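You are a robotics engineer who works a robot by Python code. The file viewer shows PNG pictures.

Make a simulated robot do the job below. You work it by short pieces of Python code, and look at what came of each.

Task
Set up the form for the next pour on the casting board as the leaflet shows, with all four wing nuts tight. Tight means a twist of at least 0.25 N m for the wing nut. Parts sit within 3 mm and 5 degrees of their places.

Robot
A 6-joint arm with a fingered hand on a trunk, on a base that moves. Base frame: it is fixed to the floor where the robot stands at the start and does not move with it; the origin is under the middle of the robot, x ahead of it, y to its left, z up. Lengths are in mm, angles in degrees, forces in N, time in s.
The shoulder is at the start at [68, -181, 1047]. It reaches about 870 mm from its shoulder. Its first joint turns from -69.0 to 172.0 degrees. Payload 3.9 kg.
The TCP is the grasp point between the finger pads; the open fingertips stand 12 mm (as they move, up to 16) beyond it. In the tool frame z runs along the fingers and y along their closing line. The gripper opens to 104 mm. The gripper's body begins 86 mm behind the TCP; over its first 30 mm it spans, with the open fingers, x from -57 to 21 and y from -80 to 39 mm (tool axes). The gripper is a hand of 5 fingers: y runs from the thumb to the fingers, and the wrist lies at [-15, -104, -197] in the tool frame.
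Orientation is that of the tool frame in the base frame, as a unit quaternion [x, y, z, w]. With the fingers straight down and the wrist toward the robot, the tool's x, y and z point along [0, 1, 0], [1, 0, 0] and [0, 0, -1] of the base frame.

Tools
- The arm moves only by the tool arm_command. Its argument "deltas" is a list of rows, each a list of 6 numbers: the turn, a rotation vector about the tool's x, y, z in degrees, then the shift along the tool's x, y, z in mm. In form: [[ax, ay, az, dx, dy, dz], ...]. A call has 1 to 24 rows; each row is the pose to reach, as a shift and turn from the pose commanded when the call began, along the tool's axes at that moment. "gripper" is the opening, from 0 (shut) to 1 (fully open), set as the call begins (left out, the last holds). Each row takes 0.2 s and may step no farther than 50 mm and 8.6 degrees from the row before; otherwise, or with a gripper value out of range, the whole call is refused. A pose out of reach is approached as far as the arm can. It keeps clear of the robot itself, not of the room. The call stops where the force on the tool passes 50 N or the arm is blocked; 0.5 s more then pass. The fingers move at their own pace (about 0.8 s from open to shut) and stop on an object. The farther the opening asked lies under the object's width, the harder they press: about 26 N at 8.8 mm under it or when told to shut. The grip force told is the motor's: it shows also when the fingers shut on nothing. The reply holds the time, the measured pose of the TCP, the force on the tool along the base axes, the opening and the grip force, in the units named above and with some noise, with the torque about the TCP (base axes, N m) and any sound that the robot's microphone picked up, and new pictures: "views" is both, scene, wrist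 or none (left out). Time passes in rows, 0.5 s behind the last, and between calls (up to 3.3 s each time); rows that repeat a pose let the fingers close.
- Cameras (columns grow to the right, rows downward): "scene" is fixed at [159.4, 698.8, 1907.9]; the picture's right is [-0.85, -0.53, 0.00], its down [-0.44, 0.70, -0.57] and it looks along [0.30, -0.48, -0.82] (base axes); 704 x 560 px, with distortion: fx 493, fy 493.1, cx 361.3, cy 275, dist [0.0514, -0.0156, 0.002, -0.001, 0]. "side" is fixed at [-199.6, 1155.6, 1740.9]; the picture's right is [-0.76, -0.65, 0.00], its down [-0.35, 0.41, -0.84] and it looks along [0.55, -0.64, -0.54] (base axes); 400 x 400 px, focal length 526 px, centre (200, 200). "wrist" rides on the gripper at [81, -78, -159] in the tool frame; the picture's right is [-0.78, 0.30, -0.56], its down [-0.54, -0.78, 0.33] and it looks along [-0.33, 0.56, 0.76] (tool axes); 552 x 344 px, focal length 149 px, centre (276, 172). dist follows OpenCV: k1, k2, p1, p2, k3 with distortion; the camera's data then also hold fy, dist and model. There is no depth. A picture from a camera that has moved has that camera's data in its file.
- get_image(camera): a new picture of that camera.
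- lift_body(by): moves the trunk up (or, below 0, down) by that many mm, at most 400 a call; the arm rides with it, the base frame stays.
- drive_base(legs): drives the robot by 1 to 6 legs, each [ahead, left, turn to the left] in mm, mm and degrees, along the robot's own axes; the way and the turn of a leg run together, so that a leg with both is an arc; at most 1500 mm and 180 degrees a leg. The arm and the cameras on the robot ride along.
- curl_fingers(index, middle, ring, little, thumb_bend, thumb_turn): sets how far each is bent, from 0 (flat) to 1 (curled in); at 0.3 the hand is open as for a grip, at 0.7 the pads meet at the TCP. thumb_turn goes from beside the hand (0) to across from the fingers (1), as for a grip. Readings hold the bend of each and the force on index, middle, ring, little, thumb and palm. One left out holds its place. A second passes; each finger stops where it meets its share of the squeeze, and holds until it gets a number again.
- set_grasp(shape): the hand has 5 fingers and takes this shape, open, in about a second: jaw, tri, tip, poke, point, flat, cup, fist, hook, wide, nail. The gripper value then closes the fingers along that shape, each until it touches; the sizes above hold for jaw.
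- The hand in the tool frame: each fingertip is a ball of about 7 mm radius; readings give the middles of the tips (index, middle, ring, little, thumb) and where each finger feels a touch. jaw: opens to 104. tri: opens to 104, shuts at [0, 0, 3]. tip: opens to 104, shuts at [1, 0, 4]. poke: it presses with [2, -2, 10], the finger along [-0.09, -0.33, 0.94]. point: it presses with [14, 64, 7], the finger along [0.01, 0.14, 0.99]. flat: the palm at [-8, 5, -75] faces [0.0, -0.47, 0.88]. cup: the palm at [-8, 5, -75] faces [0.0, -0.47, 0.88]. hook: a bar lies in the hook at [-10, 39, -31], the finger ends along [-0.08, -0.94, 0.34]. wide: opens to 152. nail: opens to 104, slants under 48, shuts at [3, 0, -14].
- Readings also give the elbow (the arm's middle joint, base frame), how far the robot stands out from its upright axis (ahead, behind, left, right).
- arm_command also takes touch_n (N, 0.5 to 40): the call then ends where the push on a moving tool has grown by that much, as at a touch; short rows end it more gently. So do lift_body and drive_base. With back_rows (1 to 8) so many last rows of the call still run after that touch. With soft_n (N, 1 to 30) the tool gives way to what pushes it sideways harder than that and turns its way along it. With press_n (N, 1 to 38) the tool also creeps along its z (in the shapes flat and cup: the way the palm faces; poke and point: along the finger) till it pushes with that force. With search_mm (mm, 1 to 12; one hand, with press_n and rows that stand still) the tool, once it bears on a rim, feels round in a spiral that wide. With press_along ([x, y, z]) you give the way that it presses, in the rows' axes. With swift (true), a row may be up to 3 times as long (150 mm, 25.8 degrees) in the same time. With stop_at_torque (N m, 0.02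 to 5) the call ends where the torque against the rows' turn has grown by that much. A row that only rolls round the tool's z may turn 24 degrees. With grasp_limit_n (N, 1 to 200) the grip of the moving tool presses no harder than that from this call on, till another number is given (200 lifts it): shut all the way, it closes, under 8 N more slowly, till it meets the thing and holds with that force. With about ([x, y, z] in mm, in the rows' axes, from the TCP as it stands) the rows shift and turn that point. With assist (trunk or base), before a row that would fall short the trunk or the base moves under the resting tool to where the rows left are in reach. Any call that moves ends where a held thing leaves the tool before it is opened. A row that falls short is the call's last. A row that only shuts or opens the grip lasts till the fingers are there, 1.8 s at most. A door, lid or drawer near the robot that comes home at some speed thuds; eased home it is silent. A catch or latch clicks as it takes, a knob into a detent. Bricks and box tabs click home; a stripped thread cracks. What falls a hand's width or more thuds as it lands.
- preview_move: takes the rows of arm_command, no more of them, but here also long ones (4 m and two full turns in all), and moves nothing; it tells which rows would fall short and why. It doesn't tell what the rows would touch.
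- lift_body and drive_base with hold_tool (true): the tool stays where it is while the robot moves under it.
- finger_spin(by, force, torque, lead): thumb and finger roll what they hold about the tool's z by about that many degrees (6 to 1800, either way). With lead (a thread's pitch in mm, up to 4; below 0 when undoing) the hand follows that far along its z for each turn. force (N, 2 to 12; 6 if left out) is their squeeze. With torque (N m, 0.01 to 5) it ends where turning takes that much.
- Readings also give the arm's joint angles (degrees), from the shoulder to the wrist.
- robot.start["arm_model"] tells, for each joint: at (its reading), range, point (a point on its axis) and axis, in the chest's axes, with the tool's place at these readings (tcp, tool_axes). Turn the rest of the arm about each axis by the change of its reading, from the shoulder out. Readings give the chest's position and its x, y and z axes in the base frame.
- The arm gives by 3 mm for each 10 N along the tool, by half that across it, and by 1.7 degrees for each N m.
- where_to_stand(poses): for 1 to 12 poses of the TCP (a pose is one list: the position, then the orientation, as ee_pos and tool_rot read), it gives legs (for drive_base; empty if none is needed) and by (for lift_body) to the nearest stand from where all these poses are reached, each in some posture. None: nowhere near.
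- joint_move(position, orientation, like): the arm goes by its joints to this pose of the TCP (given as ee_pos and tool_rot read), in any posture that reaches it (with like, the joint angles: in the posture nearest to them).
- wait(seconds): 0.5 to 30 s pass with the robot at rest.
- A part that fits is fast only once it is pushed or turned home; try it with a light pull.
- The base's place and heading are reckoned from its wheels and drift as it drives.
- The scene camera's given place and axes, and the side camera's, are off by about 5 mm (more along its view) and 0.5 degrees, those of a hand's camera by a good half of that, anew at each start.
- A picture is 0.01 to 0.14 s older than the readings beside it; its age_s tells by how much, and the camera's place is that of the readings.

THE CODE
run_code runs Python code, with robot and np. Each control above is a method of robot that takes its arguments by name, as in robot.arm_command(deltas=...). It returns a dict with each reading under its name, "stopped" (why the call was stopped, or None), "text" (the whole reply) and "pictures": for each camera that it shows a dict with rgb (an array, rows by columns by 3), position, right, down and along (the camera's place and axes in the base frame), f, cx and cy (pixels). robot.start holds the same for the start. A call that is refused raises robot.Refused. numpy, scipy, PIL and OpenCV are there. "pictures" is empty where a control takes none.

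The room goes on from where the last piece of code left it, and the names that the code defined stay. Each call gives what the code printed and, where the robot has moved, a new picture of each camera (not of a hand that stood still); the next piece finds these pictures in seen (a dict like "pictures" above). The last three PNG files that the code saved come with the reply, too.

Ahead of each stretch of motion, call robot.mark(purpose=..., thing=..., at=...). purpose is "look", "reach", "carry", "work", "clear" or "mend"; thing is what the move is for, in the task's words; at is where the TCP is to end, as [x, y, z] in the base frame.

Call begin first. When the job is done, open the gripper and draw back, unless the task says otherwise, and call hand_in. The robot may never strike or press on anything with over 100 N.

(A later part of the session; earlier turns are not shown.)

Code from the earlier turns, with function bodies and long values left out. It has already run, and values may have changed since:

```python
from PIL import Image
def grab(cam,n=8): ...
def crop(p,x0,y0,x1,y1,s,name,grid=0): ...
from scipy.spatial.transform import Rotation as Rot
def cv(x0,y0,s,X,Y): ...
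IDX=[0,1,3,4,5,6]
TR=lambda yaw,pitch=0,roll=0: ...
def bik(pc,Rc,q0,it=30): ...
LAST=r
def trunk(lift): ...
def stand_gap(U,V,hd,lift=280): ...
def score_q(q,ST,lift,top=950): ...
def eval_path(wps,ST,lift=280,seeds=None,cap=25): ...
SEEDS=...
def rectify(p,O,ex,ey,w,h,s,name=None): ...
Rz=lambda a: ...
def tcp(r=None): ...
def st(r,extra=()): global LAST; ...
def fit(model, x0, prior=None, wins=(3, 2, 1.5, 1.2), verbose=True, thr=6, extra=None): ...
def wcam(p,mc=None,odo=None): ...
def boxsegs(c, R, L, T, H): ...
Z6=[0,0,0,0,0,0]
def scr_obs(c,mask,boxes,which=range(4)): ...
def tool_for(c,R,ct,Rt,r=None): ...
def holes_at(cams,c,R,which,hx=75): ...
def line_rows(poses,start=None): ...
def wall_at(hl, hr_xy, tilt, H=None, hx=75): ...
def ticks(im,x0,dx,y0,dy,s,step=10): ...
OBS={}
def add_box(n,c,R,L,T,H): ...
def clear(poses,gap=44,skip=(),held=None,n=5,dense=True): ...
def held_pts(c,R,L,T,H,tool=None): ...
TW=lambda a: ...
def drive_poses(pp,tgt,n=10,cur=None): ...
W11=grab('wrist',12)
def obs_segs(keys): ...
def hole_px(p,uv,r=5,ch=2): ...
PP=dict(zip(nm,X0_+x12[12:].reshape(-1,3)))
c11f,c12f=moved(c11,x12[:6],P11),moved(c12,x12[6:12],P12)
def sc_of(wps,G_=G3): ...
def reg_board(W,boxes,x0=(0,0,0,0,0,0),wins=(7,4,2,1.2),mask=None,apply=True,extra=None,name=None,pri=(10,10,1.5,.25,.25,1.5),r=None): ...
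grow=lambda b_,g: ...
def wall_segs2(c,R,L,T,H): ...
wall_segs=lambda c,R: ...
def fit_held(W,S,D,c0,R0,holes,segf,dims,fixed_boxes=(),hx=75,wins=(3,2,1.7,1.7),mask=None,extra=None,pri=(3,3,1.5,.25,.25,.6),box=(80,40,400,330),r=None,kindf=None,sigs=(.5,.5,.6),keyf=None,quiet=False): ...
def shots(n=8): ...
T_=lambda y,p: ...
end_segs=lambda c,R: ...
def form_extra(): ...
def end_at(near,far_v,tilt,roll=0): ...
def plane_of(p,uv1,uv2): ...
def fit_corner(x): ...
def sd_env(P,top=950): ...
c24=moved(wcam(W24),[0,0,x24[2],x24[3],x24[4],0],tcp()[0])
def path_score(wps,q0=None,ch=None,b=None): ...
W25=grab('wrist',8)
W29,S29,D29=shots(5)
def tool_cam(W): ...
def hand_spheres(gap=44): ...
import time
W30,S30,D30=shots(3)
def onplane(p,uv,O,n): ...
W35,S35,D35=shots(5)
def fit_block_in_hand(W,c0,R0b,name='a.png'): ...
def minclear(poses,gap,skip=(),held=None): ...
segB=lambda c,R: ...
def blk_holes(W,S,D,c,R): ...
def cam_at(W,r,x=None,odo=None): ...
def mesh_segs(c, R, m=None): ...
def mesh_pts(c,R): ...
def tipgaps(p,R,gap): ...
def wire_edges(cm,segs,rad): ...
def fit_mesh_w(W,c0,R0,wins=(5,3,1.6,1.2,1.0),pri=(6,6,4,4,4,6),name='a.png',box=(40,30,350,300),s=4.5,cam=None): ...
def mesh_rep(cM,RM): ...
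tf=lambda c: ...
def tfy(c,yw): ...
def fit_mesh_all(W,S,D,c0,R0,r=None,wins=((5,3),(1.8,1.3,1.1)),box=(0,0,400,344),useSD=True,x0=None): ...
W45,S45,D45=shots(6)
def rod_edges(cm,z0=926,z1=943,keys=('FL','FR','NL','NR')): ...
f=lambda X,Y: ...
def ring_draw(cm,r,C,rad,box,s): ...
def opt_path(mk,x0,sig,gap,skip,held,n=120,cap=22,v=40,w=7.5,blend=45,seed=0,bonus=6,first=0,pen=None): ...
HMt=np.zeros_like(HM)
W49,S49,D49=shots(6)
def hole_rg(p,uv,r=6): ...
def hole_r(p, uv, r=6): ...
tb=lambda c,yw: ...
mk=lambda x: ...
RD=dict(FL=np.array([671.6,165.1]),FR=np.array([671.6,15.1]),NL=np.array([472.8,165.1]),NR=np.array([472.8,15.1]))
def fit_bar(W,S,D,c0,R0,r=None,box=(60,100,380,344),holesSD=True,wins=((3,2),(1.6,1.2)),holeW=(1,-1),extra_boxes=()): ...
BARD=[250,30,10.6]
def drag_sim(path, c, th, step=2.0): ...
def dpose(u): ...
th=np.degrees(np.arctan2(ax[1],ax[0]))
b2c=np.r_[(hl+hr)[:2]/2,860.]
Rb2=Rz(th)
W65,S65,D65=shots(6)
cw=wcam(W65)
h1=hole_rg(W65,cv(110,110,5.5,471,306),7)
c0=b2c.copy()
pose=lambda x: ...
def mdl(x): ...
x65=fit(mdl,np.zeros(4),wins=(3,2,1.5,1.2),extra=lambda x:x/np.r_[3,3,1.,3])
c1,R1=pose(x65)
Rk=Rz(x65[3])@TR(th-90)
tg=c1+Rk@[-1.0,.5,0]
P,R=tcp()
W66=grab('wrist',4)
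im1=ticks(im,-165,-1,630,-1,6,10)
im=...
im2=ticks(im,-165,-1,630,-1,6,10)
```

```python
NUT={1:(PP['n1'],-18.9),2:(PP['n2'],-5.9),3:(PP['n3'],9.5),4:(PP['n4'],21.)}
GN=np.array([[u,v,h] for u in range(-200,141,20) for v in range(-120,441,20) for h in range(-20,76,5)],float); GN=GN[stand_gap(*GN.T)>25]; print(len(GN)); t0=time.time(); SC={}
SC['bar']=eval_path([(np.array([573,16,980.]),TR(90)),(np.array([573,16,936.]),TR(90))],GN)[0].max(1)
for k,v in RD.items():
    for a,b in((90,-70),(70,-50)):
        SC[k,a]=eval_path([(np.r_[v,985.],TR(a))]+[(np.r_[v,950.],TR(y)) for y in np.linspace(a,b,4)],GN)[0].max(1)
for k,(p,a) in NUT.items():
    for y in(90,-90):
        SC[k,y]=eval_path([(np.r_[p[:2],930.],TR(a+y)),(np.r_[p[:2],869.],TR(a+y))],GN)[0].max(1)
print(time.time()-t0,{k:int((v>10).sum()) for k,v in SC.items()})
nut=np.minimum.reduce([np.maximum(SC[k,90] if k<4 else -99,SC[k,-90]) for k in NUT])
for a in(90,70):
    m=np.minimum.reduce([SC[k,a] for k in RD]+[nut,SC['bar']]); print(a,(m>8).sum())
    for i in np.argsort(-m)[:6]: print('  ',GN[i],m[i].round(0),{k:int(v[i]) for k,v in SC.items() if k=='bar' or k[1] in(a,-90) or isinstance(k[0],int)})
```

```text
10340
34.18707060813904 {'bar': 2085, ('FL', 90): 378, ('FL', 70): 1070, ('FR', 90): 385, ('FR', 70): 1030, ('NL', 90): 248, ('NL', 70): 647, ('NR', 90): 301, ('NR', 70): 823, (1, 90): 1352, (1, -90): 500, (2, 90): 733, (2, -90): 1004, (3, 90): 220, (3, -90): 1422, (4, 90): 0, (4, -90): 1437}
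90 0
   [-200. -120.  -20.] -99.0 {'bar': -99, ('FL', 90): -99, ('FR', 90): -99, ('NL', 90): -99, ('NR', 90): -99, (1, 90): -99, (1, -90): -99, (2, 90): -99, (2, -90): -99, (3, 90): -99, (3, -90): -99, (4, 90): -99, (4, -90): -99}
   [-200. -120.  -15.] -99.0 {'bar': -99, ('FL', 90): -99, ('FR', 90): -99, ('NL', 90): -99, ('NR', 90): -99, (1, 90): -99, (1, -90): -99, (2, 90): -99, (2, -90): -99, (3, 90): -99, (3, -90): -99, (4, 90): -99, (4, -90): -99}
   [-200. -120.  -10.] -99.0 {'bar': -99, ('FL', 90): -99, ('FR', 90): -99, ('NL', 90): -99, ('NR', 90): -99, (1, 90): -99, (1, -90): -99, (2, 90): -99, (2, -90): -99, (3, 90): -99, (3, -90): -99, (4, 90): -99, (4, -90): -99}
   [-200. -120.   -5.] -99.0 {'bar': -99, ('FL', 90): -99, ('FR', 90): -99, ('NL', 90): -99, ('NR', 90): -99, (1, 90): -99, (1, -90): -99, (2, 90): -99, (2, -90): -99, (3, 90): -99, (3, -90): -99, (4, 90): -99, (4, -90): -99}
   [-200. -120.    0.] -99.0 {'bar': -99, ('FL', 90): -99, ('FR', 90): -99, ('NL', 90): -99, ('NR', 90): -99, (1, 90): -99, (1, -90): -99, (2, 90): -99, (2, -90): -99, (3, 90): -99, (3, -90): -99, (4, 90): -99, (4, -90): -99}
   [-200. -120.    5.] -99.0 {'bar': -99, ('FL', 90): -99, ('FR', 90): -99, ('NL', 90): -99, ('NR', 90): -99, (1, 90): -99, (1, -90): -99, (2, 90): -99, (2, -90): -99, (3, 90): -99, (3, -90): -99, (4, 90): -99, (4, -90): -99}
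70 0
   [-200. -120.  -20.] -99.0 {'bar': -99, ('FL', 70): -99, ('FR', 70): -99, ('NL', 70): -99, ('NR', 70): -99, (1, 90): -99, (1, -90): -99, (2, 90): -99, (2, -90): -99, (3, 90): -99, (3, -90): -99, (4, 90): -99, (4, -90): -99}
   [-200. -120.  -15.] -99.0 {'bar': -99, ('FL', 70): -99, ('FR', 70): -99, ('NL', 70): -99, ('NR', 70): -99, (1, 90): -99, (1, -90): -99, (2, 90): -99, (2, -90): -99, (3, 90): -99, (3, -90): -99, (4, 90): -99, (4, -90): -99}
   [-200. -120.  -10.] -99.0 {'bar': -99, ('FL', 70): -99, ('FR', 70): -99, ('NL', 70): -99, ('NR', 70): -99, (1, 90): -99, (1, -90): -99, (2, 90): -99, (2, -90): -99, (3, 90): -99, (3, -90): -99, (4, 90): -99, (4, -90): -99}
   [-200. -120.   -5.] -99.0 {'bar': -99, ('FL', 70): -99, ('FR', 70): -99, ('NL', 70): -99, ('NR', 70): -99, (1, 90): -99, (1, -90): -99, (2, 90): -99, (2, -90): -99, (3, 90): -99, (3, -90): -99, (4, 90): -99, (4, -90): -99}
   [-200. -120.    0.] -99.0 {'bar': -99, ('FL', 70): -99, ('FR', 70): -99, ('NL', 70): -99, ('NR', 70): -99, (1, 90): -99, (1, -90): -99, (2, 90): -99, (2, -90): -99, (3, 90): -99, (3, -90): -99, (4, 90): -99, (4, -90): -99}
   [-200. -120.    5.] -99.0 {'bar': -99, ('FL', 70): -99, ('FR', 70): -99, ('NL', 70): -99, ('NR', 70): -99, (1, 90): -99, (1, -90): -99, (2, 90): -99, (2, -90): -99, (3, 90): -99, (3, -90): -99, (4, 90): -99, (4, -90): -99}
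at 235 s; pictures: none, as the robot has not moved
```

```python
import inspect
names=['go','make_rows','line_rows','tool_for','leg_to','carry_pose','at_stand','drive_poses','check','path_score','eval_path','stand_gap','opt_path','clear','minclear','held_pts','add_box','interp','st','tcp','base_w','chest_w','TR','ypr','shots','grab','fit_bar','apply_odo','reg_board','form_extra']
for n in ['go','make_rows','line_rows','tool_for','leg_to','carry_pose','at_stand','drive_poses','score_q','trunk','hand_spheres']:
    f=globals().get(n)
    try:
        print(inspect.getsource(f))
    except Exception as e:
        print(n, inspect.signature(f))
print({k:(np.round(v[0]).tolist(),np.round(v[2]).tolist()) for k,v in OBS.items()})
print(SEEDS, IDX)
print(GN.shape, GN.min(0),GN.max(0), list(SC.keys()))
print(LAST['text'])
```

```text
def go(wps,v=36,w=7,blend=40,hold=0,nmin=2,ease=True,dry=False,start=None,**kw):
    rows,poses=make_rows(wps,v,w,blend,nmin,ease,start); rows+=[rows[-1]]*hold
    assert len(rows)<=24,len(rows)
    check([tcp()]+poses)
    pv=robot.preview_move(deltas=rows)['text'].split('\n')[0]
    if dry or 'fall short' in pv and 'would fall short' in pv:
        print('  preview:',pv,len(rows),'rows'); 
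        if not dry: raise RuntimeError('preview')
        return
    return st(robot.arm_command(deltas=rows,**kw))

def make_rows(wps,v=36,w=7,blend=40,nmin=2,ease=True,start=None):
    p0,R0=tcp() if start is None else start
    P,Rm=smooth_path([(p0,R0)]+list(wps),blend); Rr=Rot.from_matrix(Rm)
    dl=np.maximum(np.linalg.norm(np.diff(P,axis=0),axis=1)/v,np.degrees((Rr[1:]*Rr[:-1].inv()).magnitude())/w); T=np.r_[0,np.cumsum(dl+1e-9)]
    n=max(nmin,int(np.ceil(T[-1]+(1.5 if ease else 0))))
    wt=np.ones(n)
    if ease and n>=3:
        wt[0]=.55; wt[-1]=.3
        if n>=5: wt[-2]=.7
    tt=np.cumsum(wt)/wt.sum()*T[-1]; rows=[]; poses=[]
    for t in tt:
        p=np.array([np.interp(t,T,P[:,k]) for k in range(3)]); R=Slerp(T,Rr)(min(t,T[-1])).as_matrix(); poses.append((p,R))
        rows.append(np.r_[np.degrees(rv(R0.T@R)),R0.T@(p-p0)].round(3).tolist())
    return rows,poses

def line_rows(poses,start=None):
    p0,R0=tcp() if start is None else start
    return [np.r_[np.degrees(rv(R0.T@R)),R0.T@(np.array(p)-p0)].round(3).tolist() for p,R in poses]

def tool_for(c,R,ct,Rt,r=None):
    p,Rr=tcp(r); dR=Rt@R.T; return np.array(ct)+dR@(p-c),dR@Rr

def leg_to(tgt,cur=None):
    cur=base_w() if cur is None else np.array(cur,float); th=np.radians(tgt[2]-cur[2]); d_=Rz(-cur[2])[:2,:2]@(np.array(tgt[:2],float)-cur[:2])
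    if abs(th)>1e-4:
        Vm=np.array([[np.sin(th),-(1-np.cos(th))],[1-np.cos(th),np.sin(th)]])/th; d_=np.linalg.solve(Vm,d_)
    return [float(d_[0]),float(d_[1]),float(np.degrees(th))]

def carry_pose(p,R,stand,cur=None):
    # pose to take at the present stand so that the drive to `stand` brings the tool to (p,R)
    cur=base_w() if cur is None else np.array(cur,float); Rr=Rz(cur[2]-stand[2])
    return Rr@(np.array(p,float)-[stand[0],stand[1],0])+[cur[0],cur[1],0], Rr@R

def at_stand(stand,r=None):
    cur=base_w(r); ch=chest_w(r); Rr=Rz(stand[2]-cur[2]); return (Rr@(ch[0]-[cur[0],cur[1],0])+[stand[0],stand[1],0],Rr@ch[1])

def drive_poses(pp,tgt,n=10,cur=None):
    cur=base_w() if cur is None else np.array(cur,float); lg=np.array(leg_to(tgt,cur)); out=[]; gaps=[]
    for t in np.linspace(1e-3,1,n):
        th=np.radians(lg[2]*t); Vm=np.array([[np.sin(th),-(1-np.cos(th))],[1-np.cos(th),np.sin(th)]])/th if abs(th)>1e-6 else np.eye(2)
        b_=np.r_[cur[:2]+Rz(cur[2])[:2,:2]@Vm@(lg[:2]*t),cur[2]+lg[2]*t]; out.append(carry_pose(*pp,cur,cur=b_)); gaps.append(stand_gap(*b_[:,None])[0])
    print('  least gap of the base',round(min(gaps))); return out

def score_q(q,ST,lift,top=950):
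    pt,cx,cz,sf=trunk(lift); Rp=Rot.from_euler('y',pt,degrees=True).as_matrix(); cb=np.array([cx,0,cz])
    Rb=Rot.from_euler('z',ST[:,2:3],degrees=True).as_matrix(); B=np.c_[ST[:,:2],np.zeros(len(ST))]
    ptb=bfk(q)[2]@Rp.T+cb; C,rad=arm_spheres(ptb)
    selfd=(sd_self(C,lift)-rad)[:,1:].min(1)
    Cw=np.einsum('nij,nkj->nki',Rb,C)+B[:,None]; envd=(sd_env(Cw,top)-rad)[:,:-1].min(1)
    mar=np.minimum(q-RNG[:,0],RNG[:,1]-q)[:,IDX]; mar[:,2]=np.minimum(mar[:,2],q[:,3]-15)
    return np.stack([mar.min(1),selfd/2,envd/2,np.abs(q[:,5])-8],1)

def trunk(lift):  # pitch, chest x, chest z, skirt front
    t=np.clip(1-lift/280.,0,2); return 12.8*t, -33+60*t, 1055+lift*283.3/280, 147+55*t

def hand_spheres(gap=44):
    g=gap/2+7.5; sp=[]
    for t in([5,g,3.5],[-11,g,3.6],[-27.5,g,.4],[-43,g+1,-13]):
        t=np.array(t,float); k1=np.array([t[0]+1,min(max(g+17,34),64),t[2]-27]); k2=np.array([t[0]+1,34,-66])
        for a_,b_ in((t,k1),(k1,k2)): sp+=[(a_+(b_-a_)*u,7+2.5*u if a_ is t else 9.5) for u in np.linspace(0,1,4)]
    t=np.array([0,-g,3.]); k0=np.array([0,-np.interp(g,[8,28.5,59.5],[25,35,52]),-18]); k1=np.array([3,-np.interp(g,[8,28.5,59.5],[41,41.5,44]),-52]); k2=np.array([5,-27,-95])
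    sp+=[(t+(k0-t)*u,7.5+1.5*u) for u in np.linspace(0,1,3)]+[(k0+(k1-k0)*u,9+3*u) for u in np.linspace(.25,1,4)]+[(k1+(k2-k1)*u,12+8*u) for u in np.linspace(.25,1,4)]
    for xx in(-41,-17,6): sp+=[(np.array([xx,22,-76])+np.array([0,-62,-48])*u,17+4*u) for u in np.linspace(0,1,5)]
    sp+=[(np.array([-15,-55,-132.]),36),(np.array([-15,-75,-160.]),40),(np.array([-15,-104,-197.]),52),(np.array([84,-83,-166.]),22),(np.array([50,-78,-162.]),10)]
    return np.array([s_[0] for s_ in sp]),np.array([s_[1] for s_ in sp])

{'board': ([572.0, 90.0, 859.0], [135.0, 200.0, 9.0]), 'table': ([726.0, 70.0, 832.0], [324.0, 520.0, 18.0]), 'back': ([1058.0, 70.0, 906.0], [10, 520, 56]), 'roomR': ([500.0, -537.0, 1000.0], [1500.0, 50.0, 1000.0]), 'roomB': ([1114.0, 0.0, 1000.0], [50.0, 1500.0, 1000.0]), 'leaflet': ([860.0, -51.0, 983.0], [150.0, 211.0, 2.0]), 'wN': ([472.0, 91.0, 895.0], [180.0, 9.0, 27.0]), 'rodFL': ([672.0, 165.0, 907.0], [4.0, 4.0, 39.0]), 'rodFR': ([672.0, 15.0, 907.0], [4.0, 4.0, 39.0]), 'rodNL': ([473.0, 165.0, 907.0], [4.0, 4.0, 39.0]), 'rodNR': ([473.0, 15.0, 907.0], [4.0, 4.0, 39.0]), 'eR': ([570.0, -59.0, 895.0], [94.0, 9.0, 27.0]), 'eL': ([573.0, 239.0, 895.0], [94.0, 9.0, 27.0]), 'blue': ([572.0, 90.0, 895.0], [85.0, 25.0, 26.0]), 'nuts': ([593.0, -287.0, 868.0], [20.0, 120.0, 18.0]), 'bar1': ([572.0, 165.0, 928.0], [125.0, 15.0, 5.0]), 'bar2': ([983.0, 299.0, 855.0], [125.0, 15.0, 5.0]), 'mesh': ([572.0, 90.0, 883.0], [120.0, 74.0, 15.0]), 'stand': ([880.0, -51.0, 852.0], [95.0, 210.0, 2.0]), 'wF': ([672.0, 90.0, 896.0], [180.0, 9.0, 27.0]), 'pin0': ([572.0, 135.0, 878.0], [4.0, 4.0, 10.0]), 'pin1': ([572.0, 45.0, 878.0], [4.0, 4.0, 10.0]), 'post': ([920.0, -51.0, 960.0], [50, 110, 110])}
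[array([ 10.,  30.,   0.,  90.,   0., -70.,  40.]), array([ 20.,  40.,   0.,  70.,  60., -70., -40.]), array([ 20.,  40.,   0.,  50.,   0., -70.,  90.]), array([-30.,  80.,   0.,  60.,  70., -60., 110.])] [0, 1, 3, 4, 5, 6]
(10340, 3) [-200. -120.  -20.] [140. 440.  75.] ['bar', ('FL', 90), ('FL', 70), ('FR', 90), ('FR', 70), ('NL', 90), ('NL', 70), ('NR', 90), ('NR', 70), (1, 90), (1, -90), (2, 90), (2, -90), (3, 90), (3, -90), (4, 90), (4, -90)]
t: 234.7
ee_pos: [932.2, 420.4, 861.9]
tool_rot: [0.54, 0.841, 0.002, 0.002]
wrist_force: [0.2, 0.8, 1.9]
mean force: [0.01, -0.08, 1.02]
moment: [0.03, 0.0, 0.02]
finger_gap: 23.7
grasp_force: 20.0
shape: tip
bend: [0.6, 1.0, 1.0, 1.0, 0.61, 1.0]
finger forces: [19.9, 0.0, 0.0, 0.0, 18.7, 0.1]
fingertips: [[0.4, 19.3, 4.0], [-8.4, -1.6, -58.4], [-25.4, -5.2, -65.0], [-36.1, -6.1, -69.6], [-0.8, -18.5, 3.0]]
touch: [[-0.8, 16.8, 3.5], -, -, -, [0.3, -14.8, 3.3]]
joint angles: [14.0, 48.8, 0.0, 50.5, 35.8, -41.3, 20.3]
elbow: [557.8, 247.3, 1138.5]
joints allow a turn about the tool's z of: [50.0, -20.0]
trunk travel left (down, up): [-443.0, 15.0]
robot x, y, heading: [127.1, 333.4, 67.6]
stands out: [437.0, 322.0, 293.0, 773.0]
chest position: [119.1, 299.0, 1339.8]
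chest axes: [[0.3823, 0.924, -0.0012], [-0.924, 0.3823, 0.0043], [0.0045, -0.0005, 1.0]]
at 235 s; pictures: none, as the robot has not moved
```

```python
W,S,D=shots(6)
from PIL import Image
Image.fromarray(S['rgb']).resize((1408,1120),Image.LANCZOS).save('s.png')
Image.fromarray(W['rgb']).resize((1380,860),Image.LANCZOS).save('w.png')
Image.fromarray(D['rgb']).resize((1000,1000),Image.LANCZOS).save('d.png')
print(robot.start['arm_model'])
```

```text
{'at': [67.22, 140.1, 0.0, 115.7, 142.08, -87.26, 16.05], 'range': [[-66.0, 170.0], [-23.0, 147.0], [0.0, 0.0], [2.0, 144.0], [-164.0, 164.0], [-115.0, 115.0], [-172.0, 172.0]], 'point': [[39.6, -108.1, 1.4], [39.6, -177.8, 1.6], [-30.7, -241.4, 31.3], [-183.1, -389.5, 128.1], [-133.5, -379.6, 216.1], [12.6, -381.1, 374.0], [54.6, -381.4, 338.5]], 'axis': [[-0.0007, -1.0, 0.0032], [-0.3872, -0.0027, -0.922], [0.0, 0.0, 0.0], [-0.5908, 0.7684, 0.2459], [0.6559, 0.28, 0.701], [0.1773, -0.9598, 0.2175], [0.7642, -0.005, -0.6449]], 'slides': [False, False, False, False, False, False, False], 'tcp': [158.3, -367.4, 204.8], 'tool_axes': [[0.0011, 1.0, -0.0064], [0.975, 0.0003, 0.2222], [0.2222, -0.0065, -0.975]]}
at 235 s; pictures: s.png, w.png, d.png
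```

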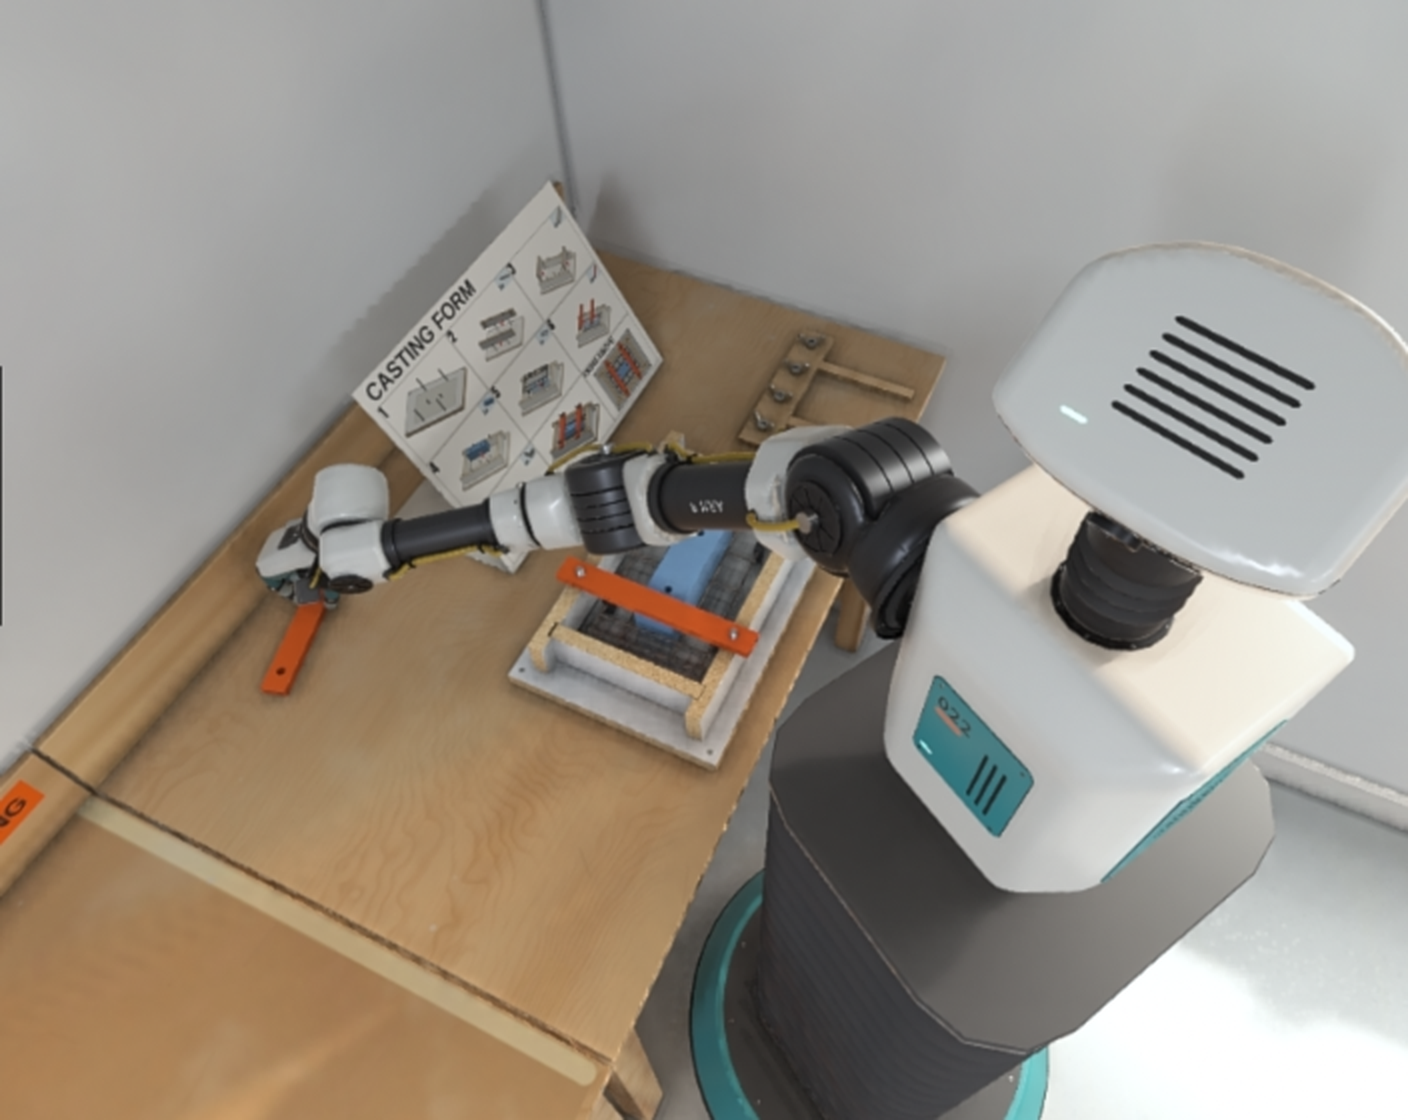

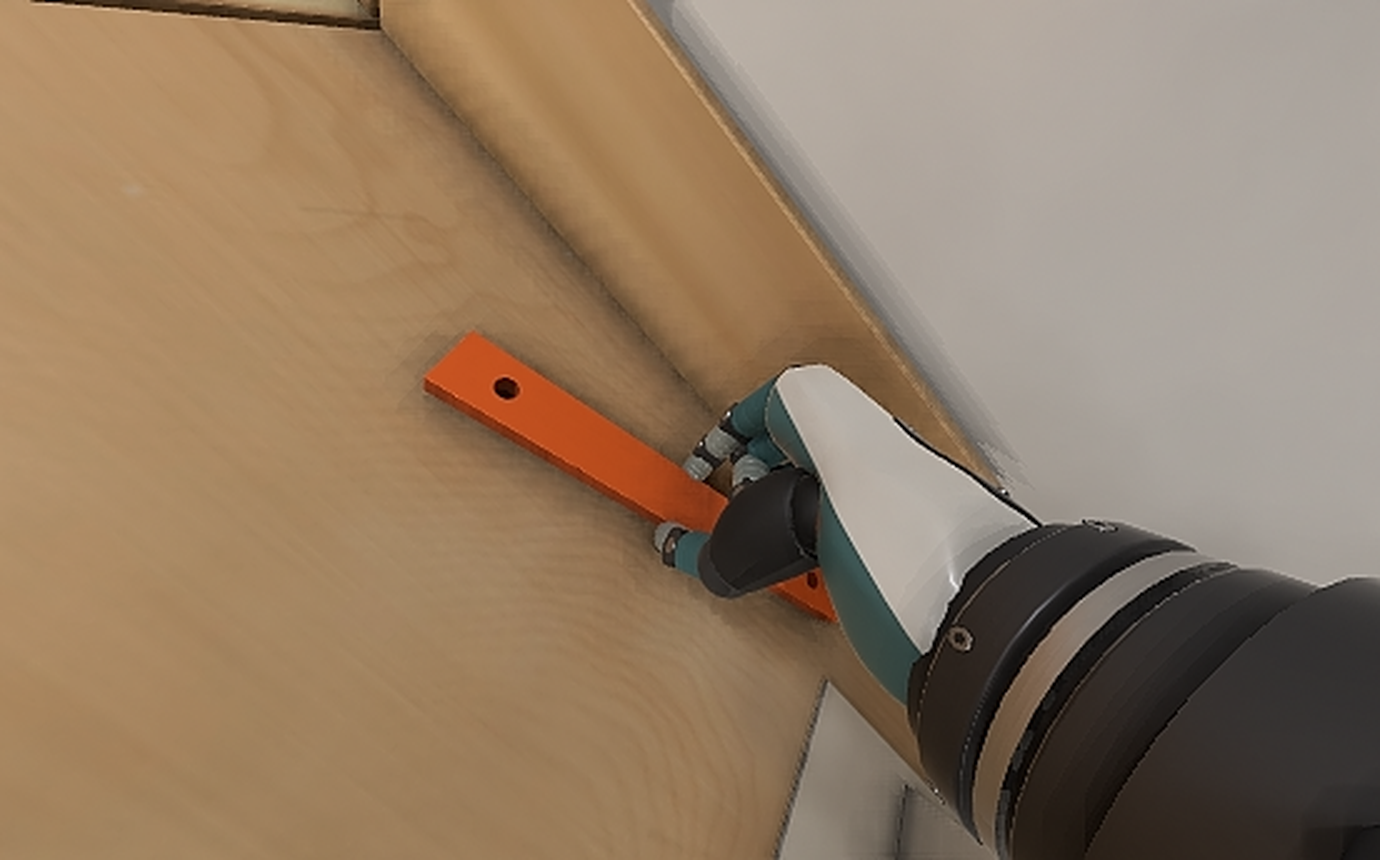

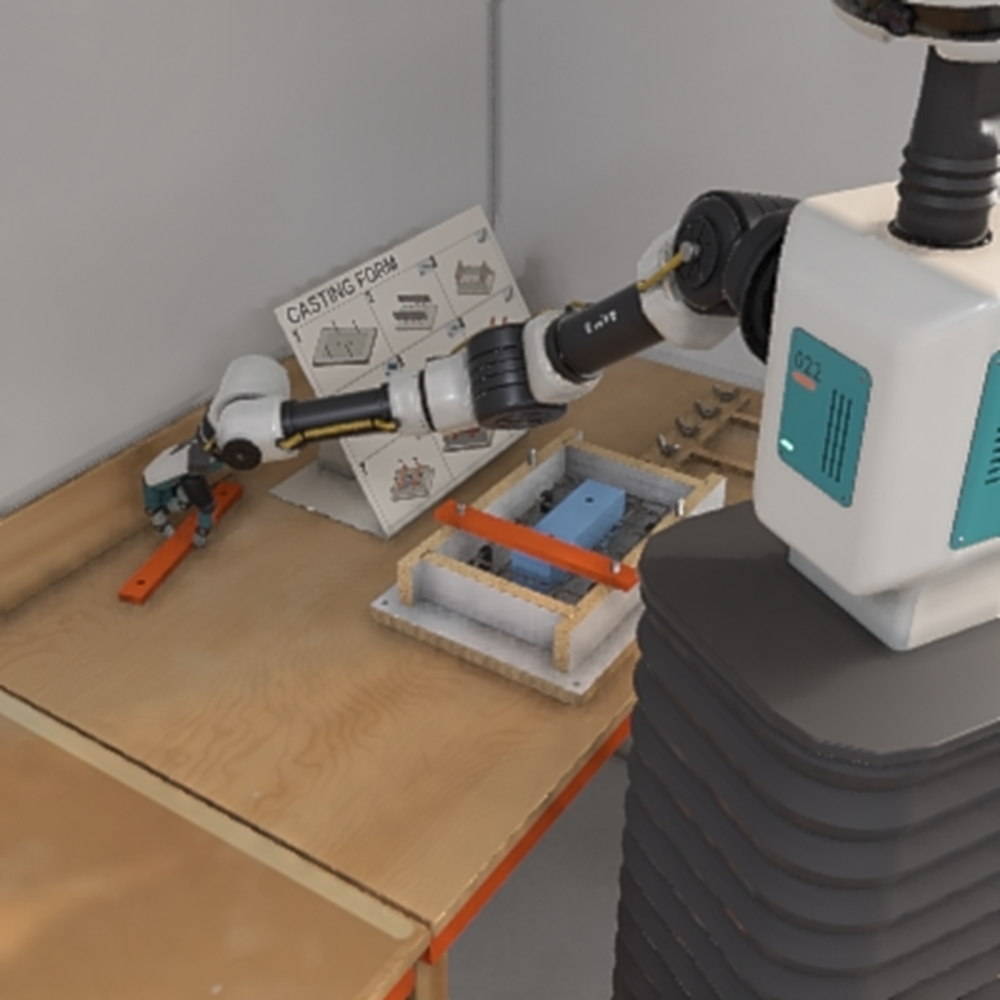

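```python
for k,v in SC.items():
    s_=v.max(1) if v.ndim>1 else v
    ok=s_>8
    print(k,v.shape,ok.sum(),GN[ok].min(0) if ok.any() else '',GN[ok].max(0) if ok.any() else '',GN[ok].mean(0).round() if ok.any() else '')
print(np.unique(GN[:,0]),np.unique(GN[:,1]),np.unique(GN[:,2]))
M={k:(v.max(1) if v.ndim>1 else v) for k,v in SC.items()}
nut={i:np.maximum(M[(i,90)],M[(i,-90)]) for i in (1,2,3)}; nut[4]=M[(4,-90)]
for th in (5,10):
    keys=['bar']+[(r_,70) for r_ in RD]
    A=np.stack([M[k] for k in keys]+[nut[i] for i in (1,2,3,4)],1)>th
    import collections
    cnt=collections.Counter(map(tuple,A.astype(int)))
    print(th,keys+[1,2,3,4])
    for pat,n in sorted(cnt.items(),key=lambda kv:-sum(kv[0]))[:14]:
        i=(A==np.array(pat,bool)).all(1); print(''.join(map(str,pat)),n,GN[i].mean(0).round())
```

```text
bar (10340,) 2242 [-180. -120.  -20.] [140. 440.  75.] [-7. 92. 31.]
('FL', 90) (10340,) 470 [ -80. -120.    5.] [120. 440.  75.] [ 12. 208.  38.]
('FL', 70) (10340,) 1171 [-120. -120.   -5.] [140. 440.  75.] [  1. 178.  41.]
('FR', 90) (10340,) 487 [ -80. -120.    5.] [140. 400.  70.] [ 23. 119.  33.]
('FR', 70) (10340,) 1107 [-120. -120.   -5.] [140. 440.  75.] [ 12. 114.  33.]
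('NL', 90) (10340,) 335 [-200. -120.    5.] [  0. 440.  75.] [-161.  247.   32.]
('NL', 70) (10340,) 740 [-200. -120.   -5.] [ 20. 440.  75.] [-158.  205.   35.]
('NR', 90) (10340,) 398 [-200. -120.    0.] [100. 440.  55.] [-131.  187.   25.]
('NR', 70) (10340,) 906 [-200. -120.  -10.] [120. 440.  60.] [-118.  204.   22.]
(1, 90) (10340,) 1397 [-160. -120.  -20.] [140. 320.  65.] [37. 40. 16.]
(1, -90) (10340,) 638 [-140. -120.  -20.] [140. 440.  75.] [ 43. 226.  21.]
(2, 90) (10340,) 812 [-120. -120.  -20.] [140. 240.  60.] [55.  8. 16.]
(2, -90) (10340,) 1155 [-160. -120.  -20.] [140. 420.  75.] [ 28. 144.  20.]
(3, 90) (10340,) 258 [ -60. -120.    5.] [140. 160.  55.] [65.  1. 24.]
(3, -90) (10340,) 1545 [-180. -120.  -20.] [140. 400.  70.] [21. 86. 19.]
(4, 90) (10340,) 0   
(4, -90) (10340,) 1505 [-180. -120.  -20.] [140. 340.  60.] [26. 51. 16.]
[-200. -180. -160. -140. -120. -100.  -80.  -60.  -40.  -20.    0.   20.   40.   60.   80.  100.  120.  140.] [-120. -100.  -80.  -60.  -40.  -20.    0.   20.   40.   60.   80.  100.  120.  140.  160.  180.  200.  220.  240.  260.  280.  300.  320.  340.  360.  380.
  400.  420.  440.] [-20. -15. -10.  -5.   0.   5.  10.  15.  20.  25.  30.  35.  40.  45.  50.  55.  60.  65.  70.  75.]
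5 ['bar', ('FL', 70), ('FR', 70), ('NL', 70), ('NR', 70), 1, 2, 3, 4]
111101111 1 [-80. 140.  45.]
111011111 2 [-30. 160.  28.]
100111111 6 [-120.  -87.   51.]
101011111 3 [-73.  67.  38.]
111001111 103 [  0. 156.  27.]
111101110 1 [-60. 200.  40.]
111011110 2 [  0. 230.  20.]
100111011 6 [-143. -100.   54.]
100101111 2 [-120.  -10.   50.]
100011111 5 [-100.  -36.   47.]
101101110 1 [-100.   60.   50.]
101001111 241 [ 21. 108.  22.]
111001110 69 [  4. 195.  31.]
111001101 3 [  7. 227.  35.]
10 ['bar', ('FL', 70), ('FR', 70), ('NL', 70), ('NR', 70), 1, 2, 3, 4]
111001111 43 [ -5. 151.  29.]
101001111 147 [ 13. 101.  24.]
111000111 24 [-13. 186.  31.]
111001110 53 [  5. 204.  30.]
111001011 6 [ -3. 103.  31.]
011001111 1 [ 80. 300.  25.]
100101011 8 [-140.  -98.   54.]
100011011 1 [-140. -120.   50.]
100101110 5 [-136.  -96.   60.]
100001111 249 [16. 27. 22.]
101001110 71 [ 37. 172.  27.]
111001100 38 [  7. 225.  33.]
110000111 1 [-100.  120.   50.]
101001011 25 [-25.  35.  32.]
at 235 s; pictures: none, as the robot has not moved
```

```python
import time
YS=np.arange(-165,166,15)
def yaw_scores(P,ST,lift=280,seed=SEEDS[0],y0=15,ys=YS):
    pt,cx,cz,sf=trunk(lift); Rp=Rot.from_euler('y',pt,degrees=True).as_matrix(); cb=np.array([cx,0,cz])
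    Rb=Rot.from_euler('z',ST[:,2:3],degrees=True).as_matrix(); B=np.c_[ST[:,:2],np.zeros(len(ST))]
    pl=(np.einsum('nji,nj->ni',Rb,np.array(P,float)-B)-cb)@Rp
    out=np.full((len(ST),len(ys)),-99.); Q=np.zeros((len(ST),len(ys),7)); i0=int(np.argmin(abs(ys-y0)))
    def step(i,q,al,first=False):
        if len(al)==0: return al
        qq,e=bik(pl[al],Rp.T@Rb[al].transpose(0,2,1)@TR(ys[i]),q[al]); s_=score_q(qq,ST[al],lift).min(1); s_[e>1]=-99
        if not first: s_[np.abs(qq-q[al]).max(1)>45]=-99
        q[al]=qq; out[al,i]=s_; Q[al,i]=qq; return al[s_>-15]
    q=np.tile(seed,(len(ST),1)).astype(float); al0=step(i0,q,np.arange(len(ST)),True)
    for rng_ in (range(i0+1,len(ys)),range(i0-1,-1,-1)):
        q1=q.copy(); al=al0
        for i in rng_: al=step(i,q1,al)
    return out,Q
def window(sc,th=6,ys=YS):
    ok=sc>th; best=np.zeros(len(sc),int); cur=np.zeros(len(sc),int); end=np.zeros(len(sc),int)
    for i in range(ok.shape[1]):
        cur=np.where(ok[:,i],cur+1,0); u=cur>best; best[u]=cur[u]; end[u]=i
    return np.maximum(best-1,-1)*15, ys[end]-(best-1)*15, ys[end]
t0=time.time()
G2=np.array([[u,v,h] for u in range(-200,141,30) for v in range(-120,361,30) for h in range(-10,71,10)],float)
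WIN={}
for lift in (280,200):
    G=G2[stand_gap(*G2.T,lift)>25]
    wn={}
    for k in RD:
        sc,_=yaw_scores([RD[k][0],RD[k][1],950],G,lift); wn[k]=window(sc)
    nt={}
    for i in NUT:
        p,th=NUT[i]; 
        for sg in (90,-90):
            if i==4 and sg==90: nt[i,sg]=np.full(len(G),-99.); continue
            nt[i,sg]=eval_path([(np.array([p[0],p[1],960.]),TR(th+sg)),(np.array([p[0],p[1],868.]),TR(th+sg))],G,lift)[0].max(1)
    WIN[lift]=(G,wn,nt); print(lift,len(G),time.time()-t0)
    ns=np.min([np.maximum(nt[i,90],nt[i,-90]) for i in NUT],0); wm=np.min([wn[k][0] for k in RD],0)
    for i in np.argsort(-(wm+np.minimum(ns,10)*.5+np.sum([wn[k][0] for k in RD],0)*.02-1000*(ns<5)))[:8]:
        print(G[i],'nuts',[(int(nt[j,90][i]),int(nt[j,-90][i])) for j in NUT],{k:(int(wn[k][1][i]),int(wn[k][2][i])) for k in RD})
```

```text
280 1836 3.7597286701202393
[-80.  60.  40.] nuts [(24, 2), (-99, 9), (-99, 22), (-99, 25)] {'FL': (-15, 60), 'FR': (-60, 60), 'NL': (45, 120), 'NR': (-45, 135)}
[ 10. 150.  20.] nuts [(25, 2), (-99, 10), (-99, 22), (-99, 25)] {'FL': (-60, 90), 'FR': (-90, 90), 'NL': (-150, -165), 'NR': (0, 105)}
[-20. 150.  30.] nuts [(23, 1), (-99, 10), (-99, 25), (-99, 25)] {'FL': (-60, 90), 'FR': (-90, 75), 'NL': (-150, -165), 'NR': (-45, 60)}
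[10. 60. 30.] nuts [(25, -99), (25, -99), (-99, 12), (-99, 25)] {'FL': (-45, 90), 'FR': (-90, 105), 'NL': (-150, -165), 'NR': (30, 120)}
[ 10. 210.  20.] nuts [(-99, 7), (-99, 16), (-99, 25), (-99, 15)] {'FL': (-75, 90), 'FR': (-90, 75), 'NL': (-150, -165), 'NR': (-30, 120)}
[ 10. 240.  30.] nuts [(-99, 5), (-99, 20), (-99, 25), (-99, 16)] {'FL': (-90, 105), 'FR': (-105, 90), 'NL': (15, 120), 'NR': (-150, -165)}
[-20. 120.  30.] nuts [(25, -99), (-99, 7), (-99, 21), (-99, 25)] {'FL': (-45, 75), 'FR': (-90, 90), 'NL': (-150, -165), 'NR': (-15, 120)}
[ 40. 180.  20.] nuts [(25, -99), (-99, 8), (-99, 23), (-99, 25)] {'FL': (30, 105), 'FR': (-105, 105), 'NL': (-150, -165), 'NR': (0, 120)}
200 1836 7.902521371841431
[-110.   60.   30.] nuts [(21, -99), (-99, 9), (-99, 16), (-99, 25)] {'FL': (0, 45), 'FR': (-45, 60), 'NL': (45, 90), 'NR': (-15, 105)}
[-110.   30.   30.] nuts [(24, -99), (-99, 7), (-99, 13), (-99, 22)] {'FL': (15, 30), 'FR': (-45, 60), 'NL': (60, 105), 'NR': (0, 105)}
[-80.   0.  30.] nuts [(25, -99), (17, -99), (-99, 5), (-99, 15)] {'FL': (0, 45), 'FR': (-45, 75), 'NL': (75, 90), 'NR': (30, 105)}
[ 10. 210.  10.] nuts [(12, 1), (-99, 9), (-99, 16), (-99, 25)] {'FL': (-75, 90), 'FR': (-90, 90), 'NL': (-150, -165), 'NR': (0, 90)}
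[ 10. 150.  20.] nuts [(25, -99), (10, -99), (-99, 10), (-99, 25)] {'FL': (-75, 105), 'FR': (-75, 90), 'NL': (-150, -165), 'NR': (45, 105)}
[ 10. 120.  20.] nuts [(25, -99), (14, -99), (-99, 6), (-99, 24)] {'FL': (-75, 105), 'FR': (-75, 105), 'NL': (-150, -165), 'NR': (15, 105)}
[-50. 150.  20.] nuts [(17, 1), (-99, 8), (-99, 18), (-99, 25)] {'FL': (-45, 75), 'FR': (-75, 75), 'NL': (-150, -165), 'NR': (0, 105)}
[ 40. 240.  10.] nuts [(13, -99), (-99, 7), (-99, 16), (-99, 25)] {'FL': (-90, 105), 'FR': (-90, 90), 'NL': (-150, -165), 'NR': (-15, -15)}
at 235 s; pictures: none, as the robot has not moved
```

```python
def show_yaw(P,stand,lift=280,seed=SEEDS[0],ys=np.arange(150,-151,-15),y0=15):
    ST=np.array([stand],float); pt,cx,cz,sf=trunk(lift); Rp=Rot.from_euler('y',pt,degrees=True).as_matrix(); cb=np.array([cx,0,cz])
    Rb=Rot.from_euler('z',ST[:,2:3],degrees=True).as_matrix(); B=np.c_[ST[:,:2],np.zeros(1)]
    pl=(np.einsum('nji,nj->ni',Rb,np.array(P,float)-B)-cb)@Rp; q=np.array([seed],float); i0=int(np.argmin(abs(ys-y0))); res={}
    for rng_ in (range(i0,len(ys)),range(i0,-1,-1)):
        q=np.array([seed],float)
        for i in rng_:
            qq,e=bik(pl,Rp.T@Rb.transpose(0,2,1)@TR(ys[i]),q); res[i]=(qq[0].copy(),e[0],score_q(qq,ST,lift)[0]); q=qq
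    for i in range(len(ys)): print(ys[i],res[i][0][IDX].round(0),round(res[i][1],1),res[i][2].round(0))
for k in ('NL','NR'):
    print(k); show_yaw([*RD[k][:2],950],(-20,150,30))
```

```text
NL
150 [  31.   14.   85.   55. -115.  -98.] 74.5 [  0.  36.  53. 107.]
135 [  27.   17.   91.   60. -115.  -84.] 26.7 [  0.  37.  51. 107.]
120 [  22.   21.   97.   62. -111.  -70.] 0.1 [  4.  40.  51. 103.]
105 [  16.   23.  104.   60. -101.  -56.] 0.1 [14. 43. 53. 93.]
90 [ 12.  23. 110.  54. -94. -43.] 0.2 [21. 42. 56. 86.]
75 [  8.  21. 114.  45. -88. -30.] 0.2 [27. 38. 57. 80.]
60 [  5.  16. 118.  32. -86. -18.] 0.1 [26. 28. 58. 78.]
45 [  4.  10. 119.  17. -85.  -8.] 0.0 [25. 12. 61. 77.]
30 [  3.   2. 119.   2. -85.   1.] 0.1 [25. -9. 65. 77.]
15 [  4.  -5. 116. -13. -84.  11.] 0.0 [ 18. -29.  70.  76.]
0 [  5. -10. 113. -27. -84.  23.] 0.1 [ 13. -45.  72.  76.]
-15 [  7. -14. 108. -38. -85.  36.] 0.1 [  9. -56.  73.  77.]
-30 [ 10. -16. 102. -47. -89.  51.] 0.1 [  7. -55.  71.  81.]
-45 [ 14. -16.  96. -52. -96.  65.] 0.1 [  7. -45.  68.  88.]
-60 [  18.  -16.   90.  -54. -104.   79.] 0.1 [  7. -34.  63.  96.]
-75 [  23.  -14.   83.  -52. -113.   94.] 0.1 [  2. -23.  59. 105.]
-90 [  27.  -13.   77.  -48. -115.  108.] 31.5 [  0. -11.  57. 107.]
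-105 [  32.  -11.   72.  -40. -115.  124.] 72.6 [  0.   1.  59. 107.]
-120 [  36.   -9.   68.  -30. -115.  141.] 109.5 [  0.  12.  58. 107.]
-135 [  39.   -6.   67.  -17. -115.  160.] 140.7 [  0.  22.  59. 107.]
-150 [  41.   -4.   68.   -5. -115.  172.] 162.9 [  0.  27.  61. 107.]
NR
150 [-45. 124. 123.  92. -13. -64.] 131.1 [ 21. 108. 100.   5.]
135 [-44. 119. 121.  92. -11. -54.] 113.9 [ 22. 113.  96.   3.]
120 [-44. 115. 120.  92. -11. -46.] 90.7 [ 22. 116.  91.   3.]
105 [-44. 111. 119.  92. -10. -38.] 64.3 [ 22. 119.  86.   2.]
90 [-44. 107. 118.  92. -10. -30.] 35.3 [ 22. 122.  81.   2.]
75 [-44. 107. 117. 108.  -8. -34.] 2.0 [ 22. 122.  74.   0.]
60 [-37.  84. 121.  58. -25.  10.] 0.5 [ 23. 127.  74.  17.]
45 [-35.  74. 123.  38. -36.  32.] 0.0 [ 21. 123.  71.  28.]
30 [-27.  59. 126.  28. -53.  39.] 0.1 [ 18. 110.  74.  45.]
15 [-21.  44. 127.  17. -69.  43.] 0.0 [17. 83. 74. 61.]
0 [-14.  31. 126.   4. -81.  46.] 0.1 [18. 57. 74. 73.]
-15 [ -9.  21. 123.  -8. -90.  51.] 0.1 [21. 36. 71. 82.]
-30 [ -4.  13. 119. -19. -97.  58.] 0.1 [18. 21. 67. 89.]
-45 [   1.    9.  114.  -27. -103.   67.] 0.1 [12. 11. 62. 95.]
-60 [   6.    7.  108.  -32. -110.   77.] 0.1 [  5.   4.  57. 102.]
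-75 [  10.    6.  102.  -34. -115.   89.] 13.6 [  0.   3.  53. 107.]
-90 [  15.    6.   97.  -33. -115.  101.] 54.7 [  0.   4.  51. 107.]
-105 [  19.    7.   92.  -28. -115.  115.] 97.3 [  0.   9.  47. 107.]
-120 [  24.    9.   89.  -21. -115.  131.] 140.6 [  0.  17.  45. 107.]
-135 [  27.   11.   88.   -7. -115.  151.] 184.7 [  0.  27.  48. 107.]
-150 [  29.   16.   90.   12. -115.  172.] 218.9 [  0.  37.  54. 107.]
at 235 s; pictures: none, as the robot has not moved
```

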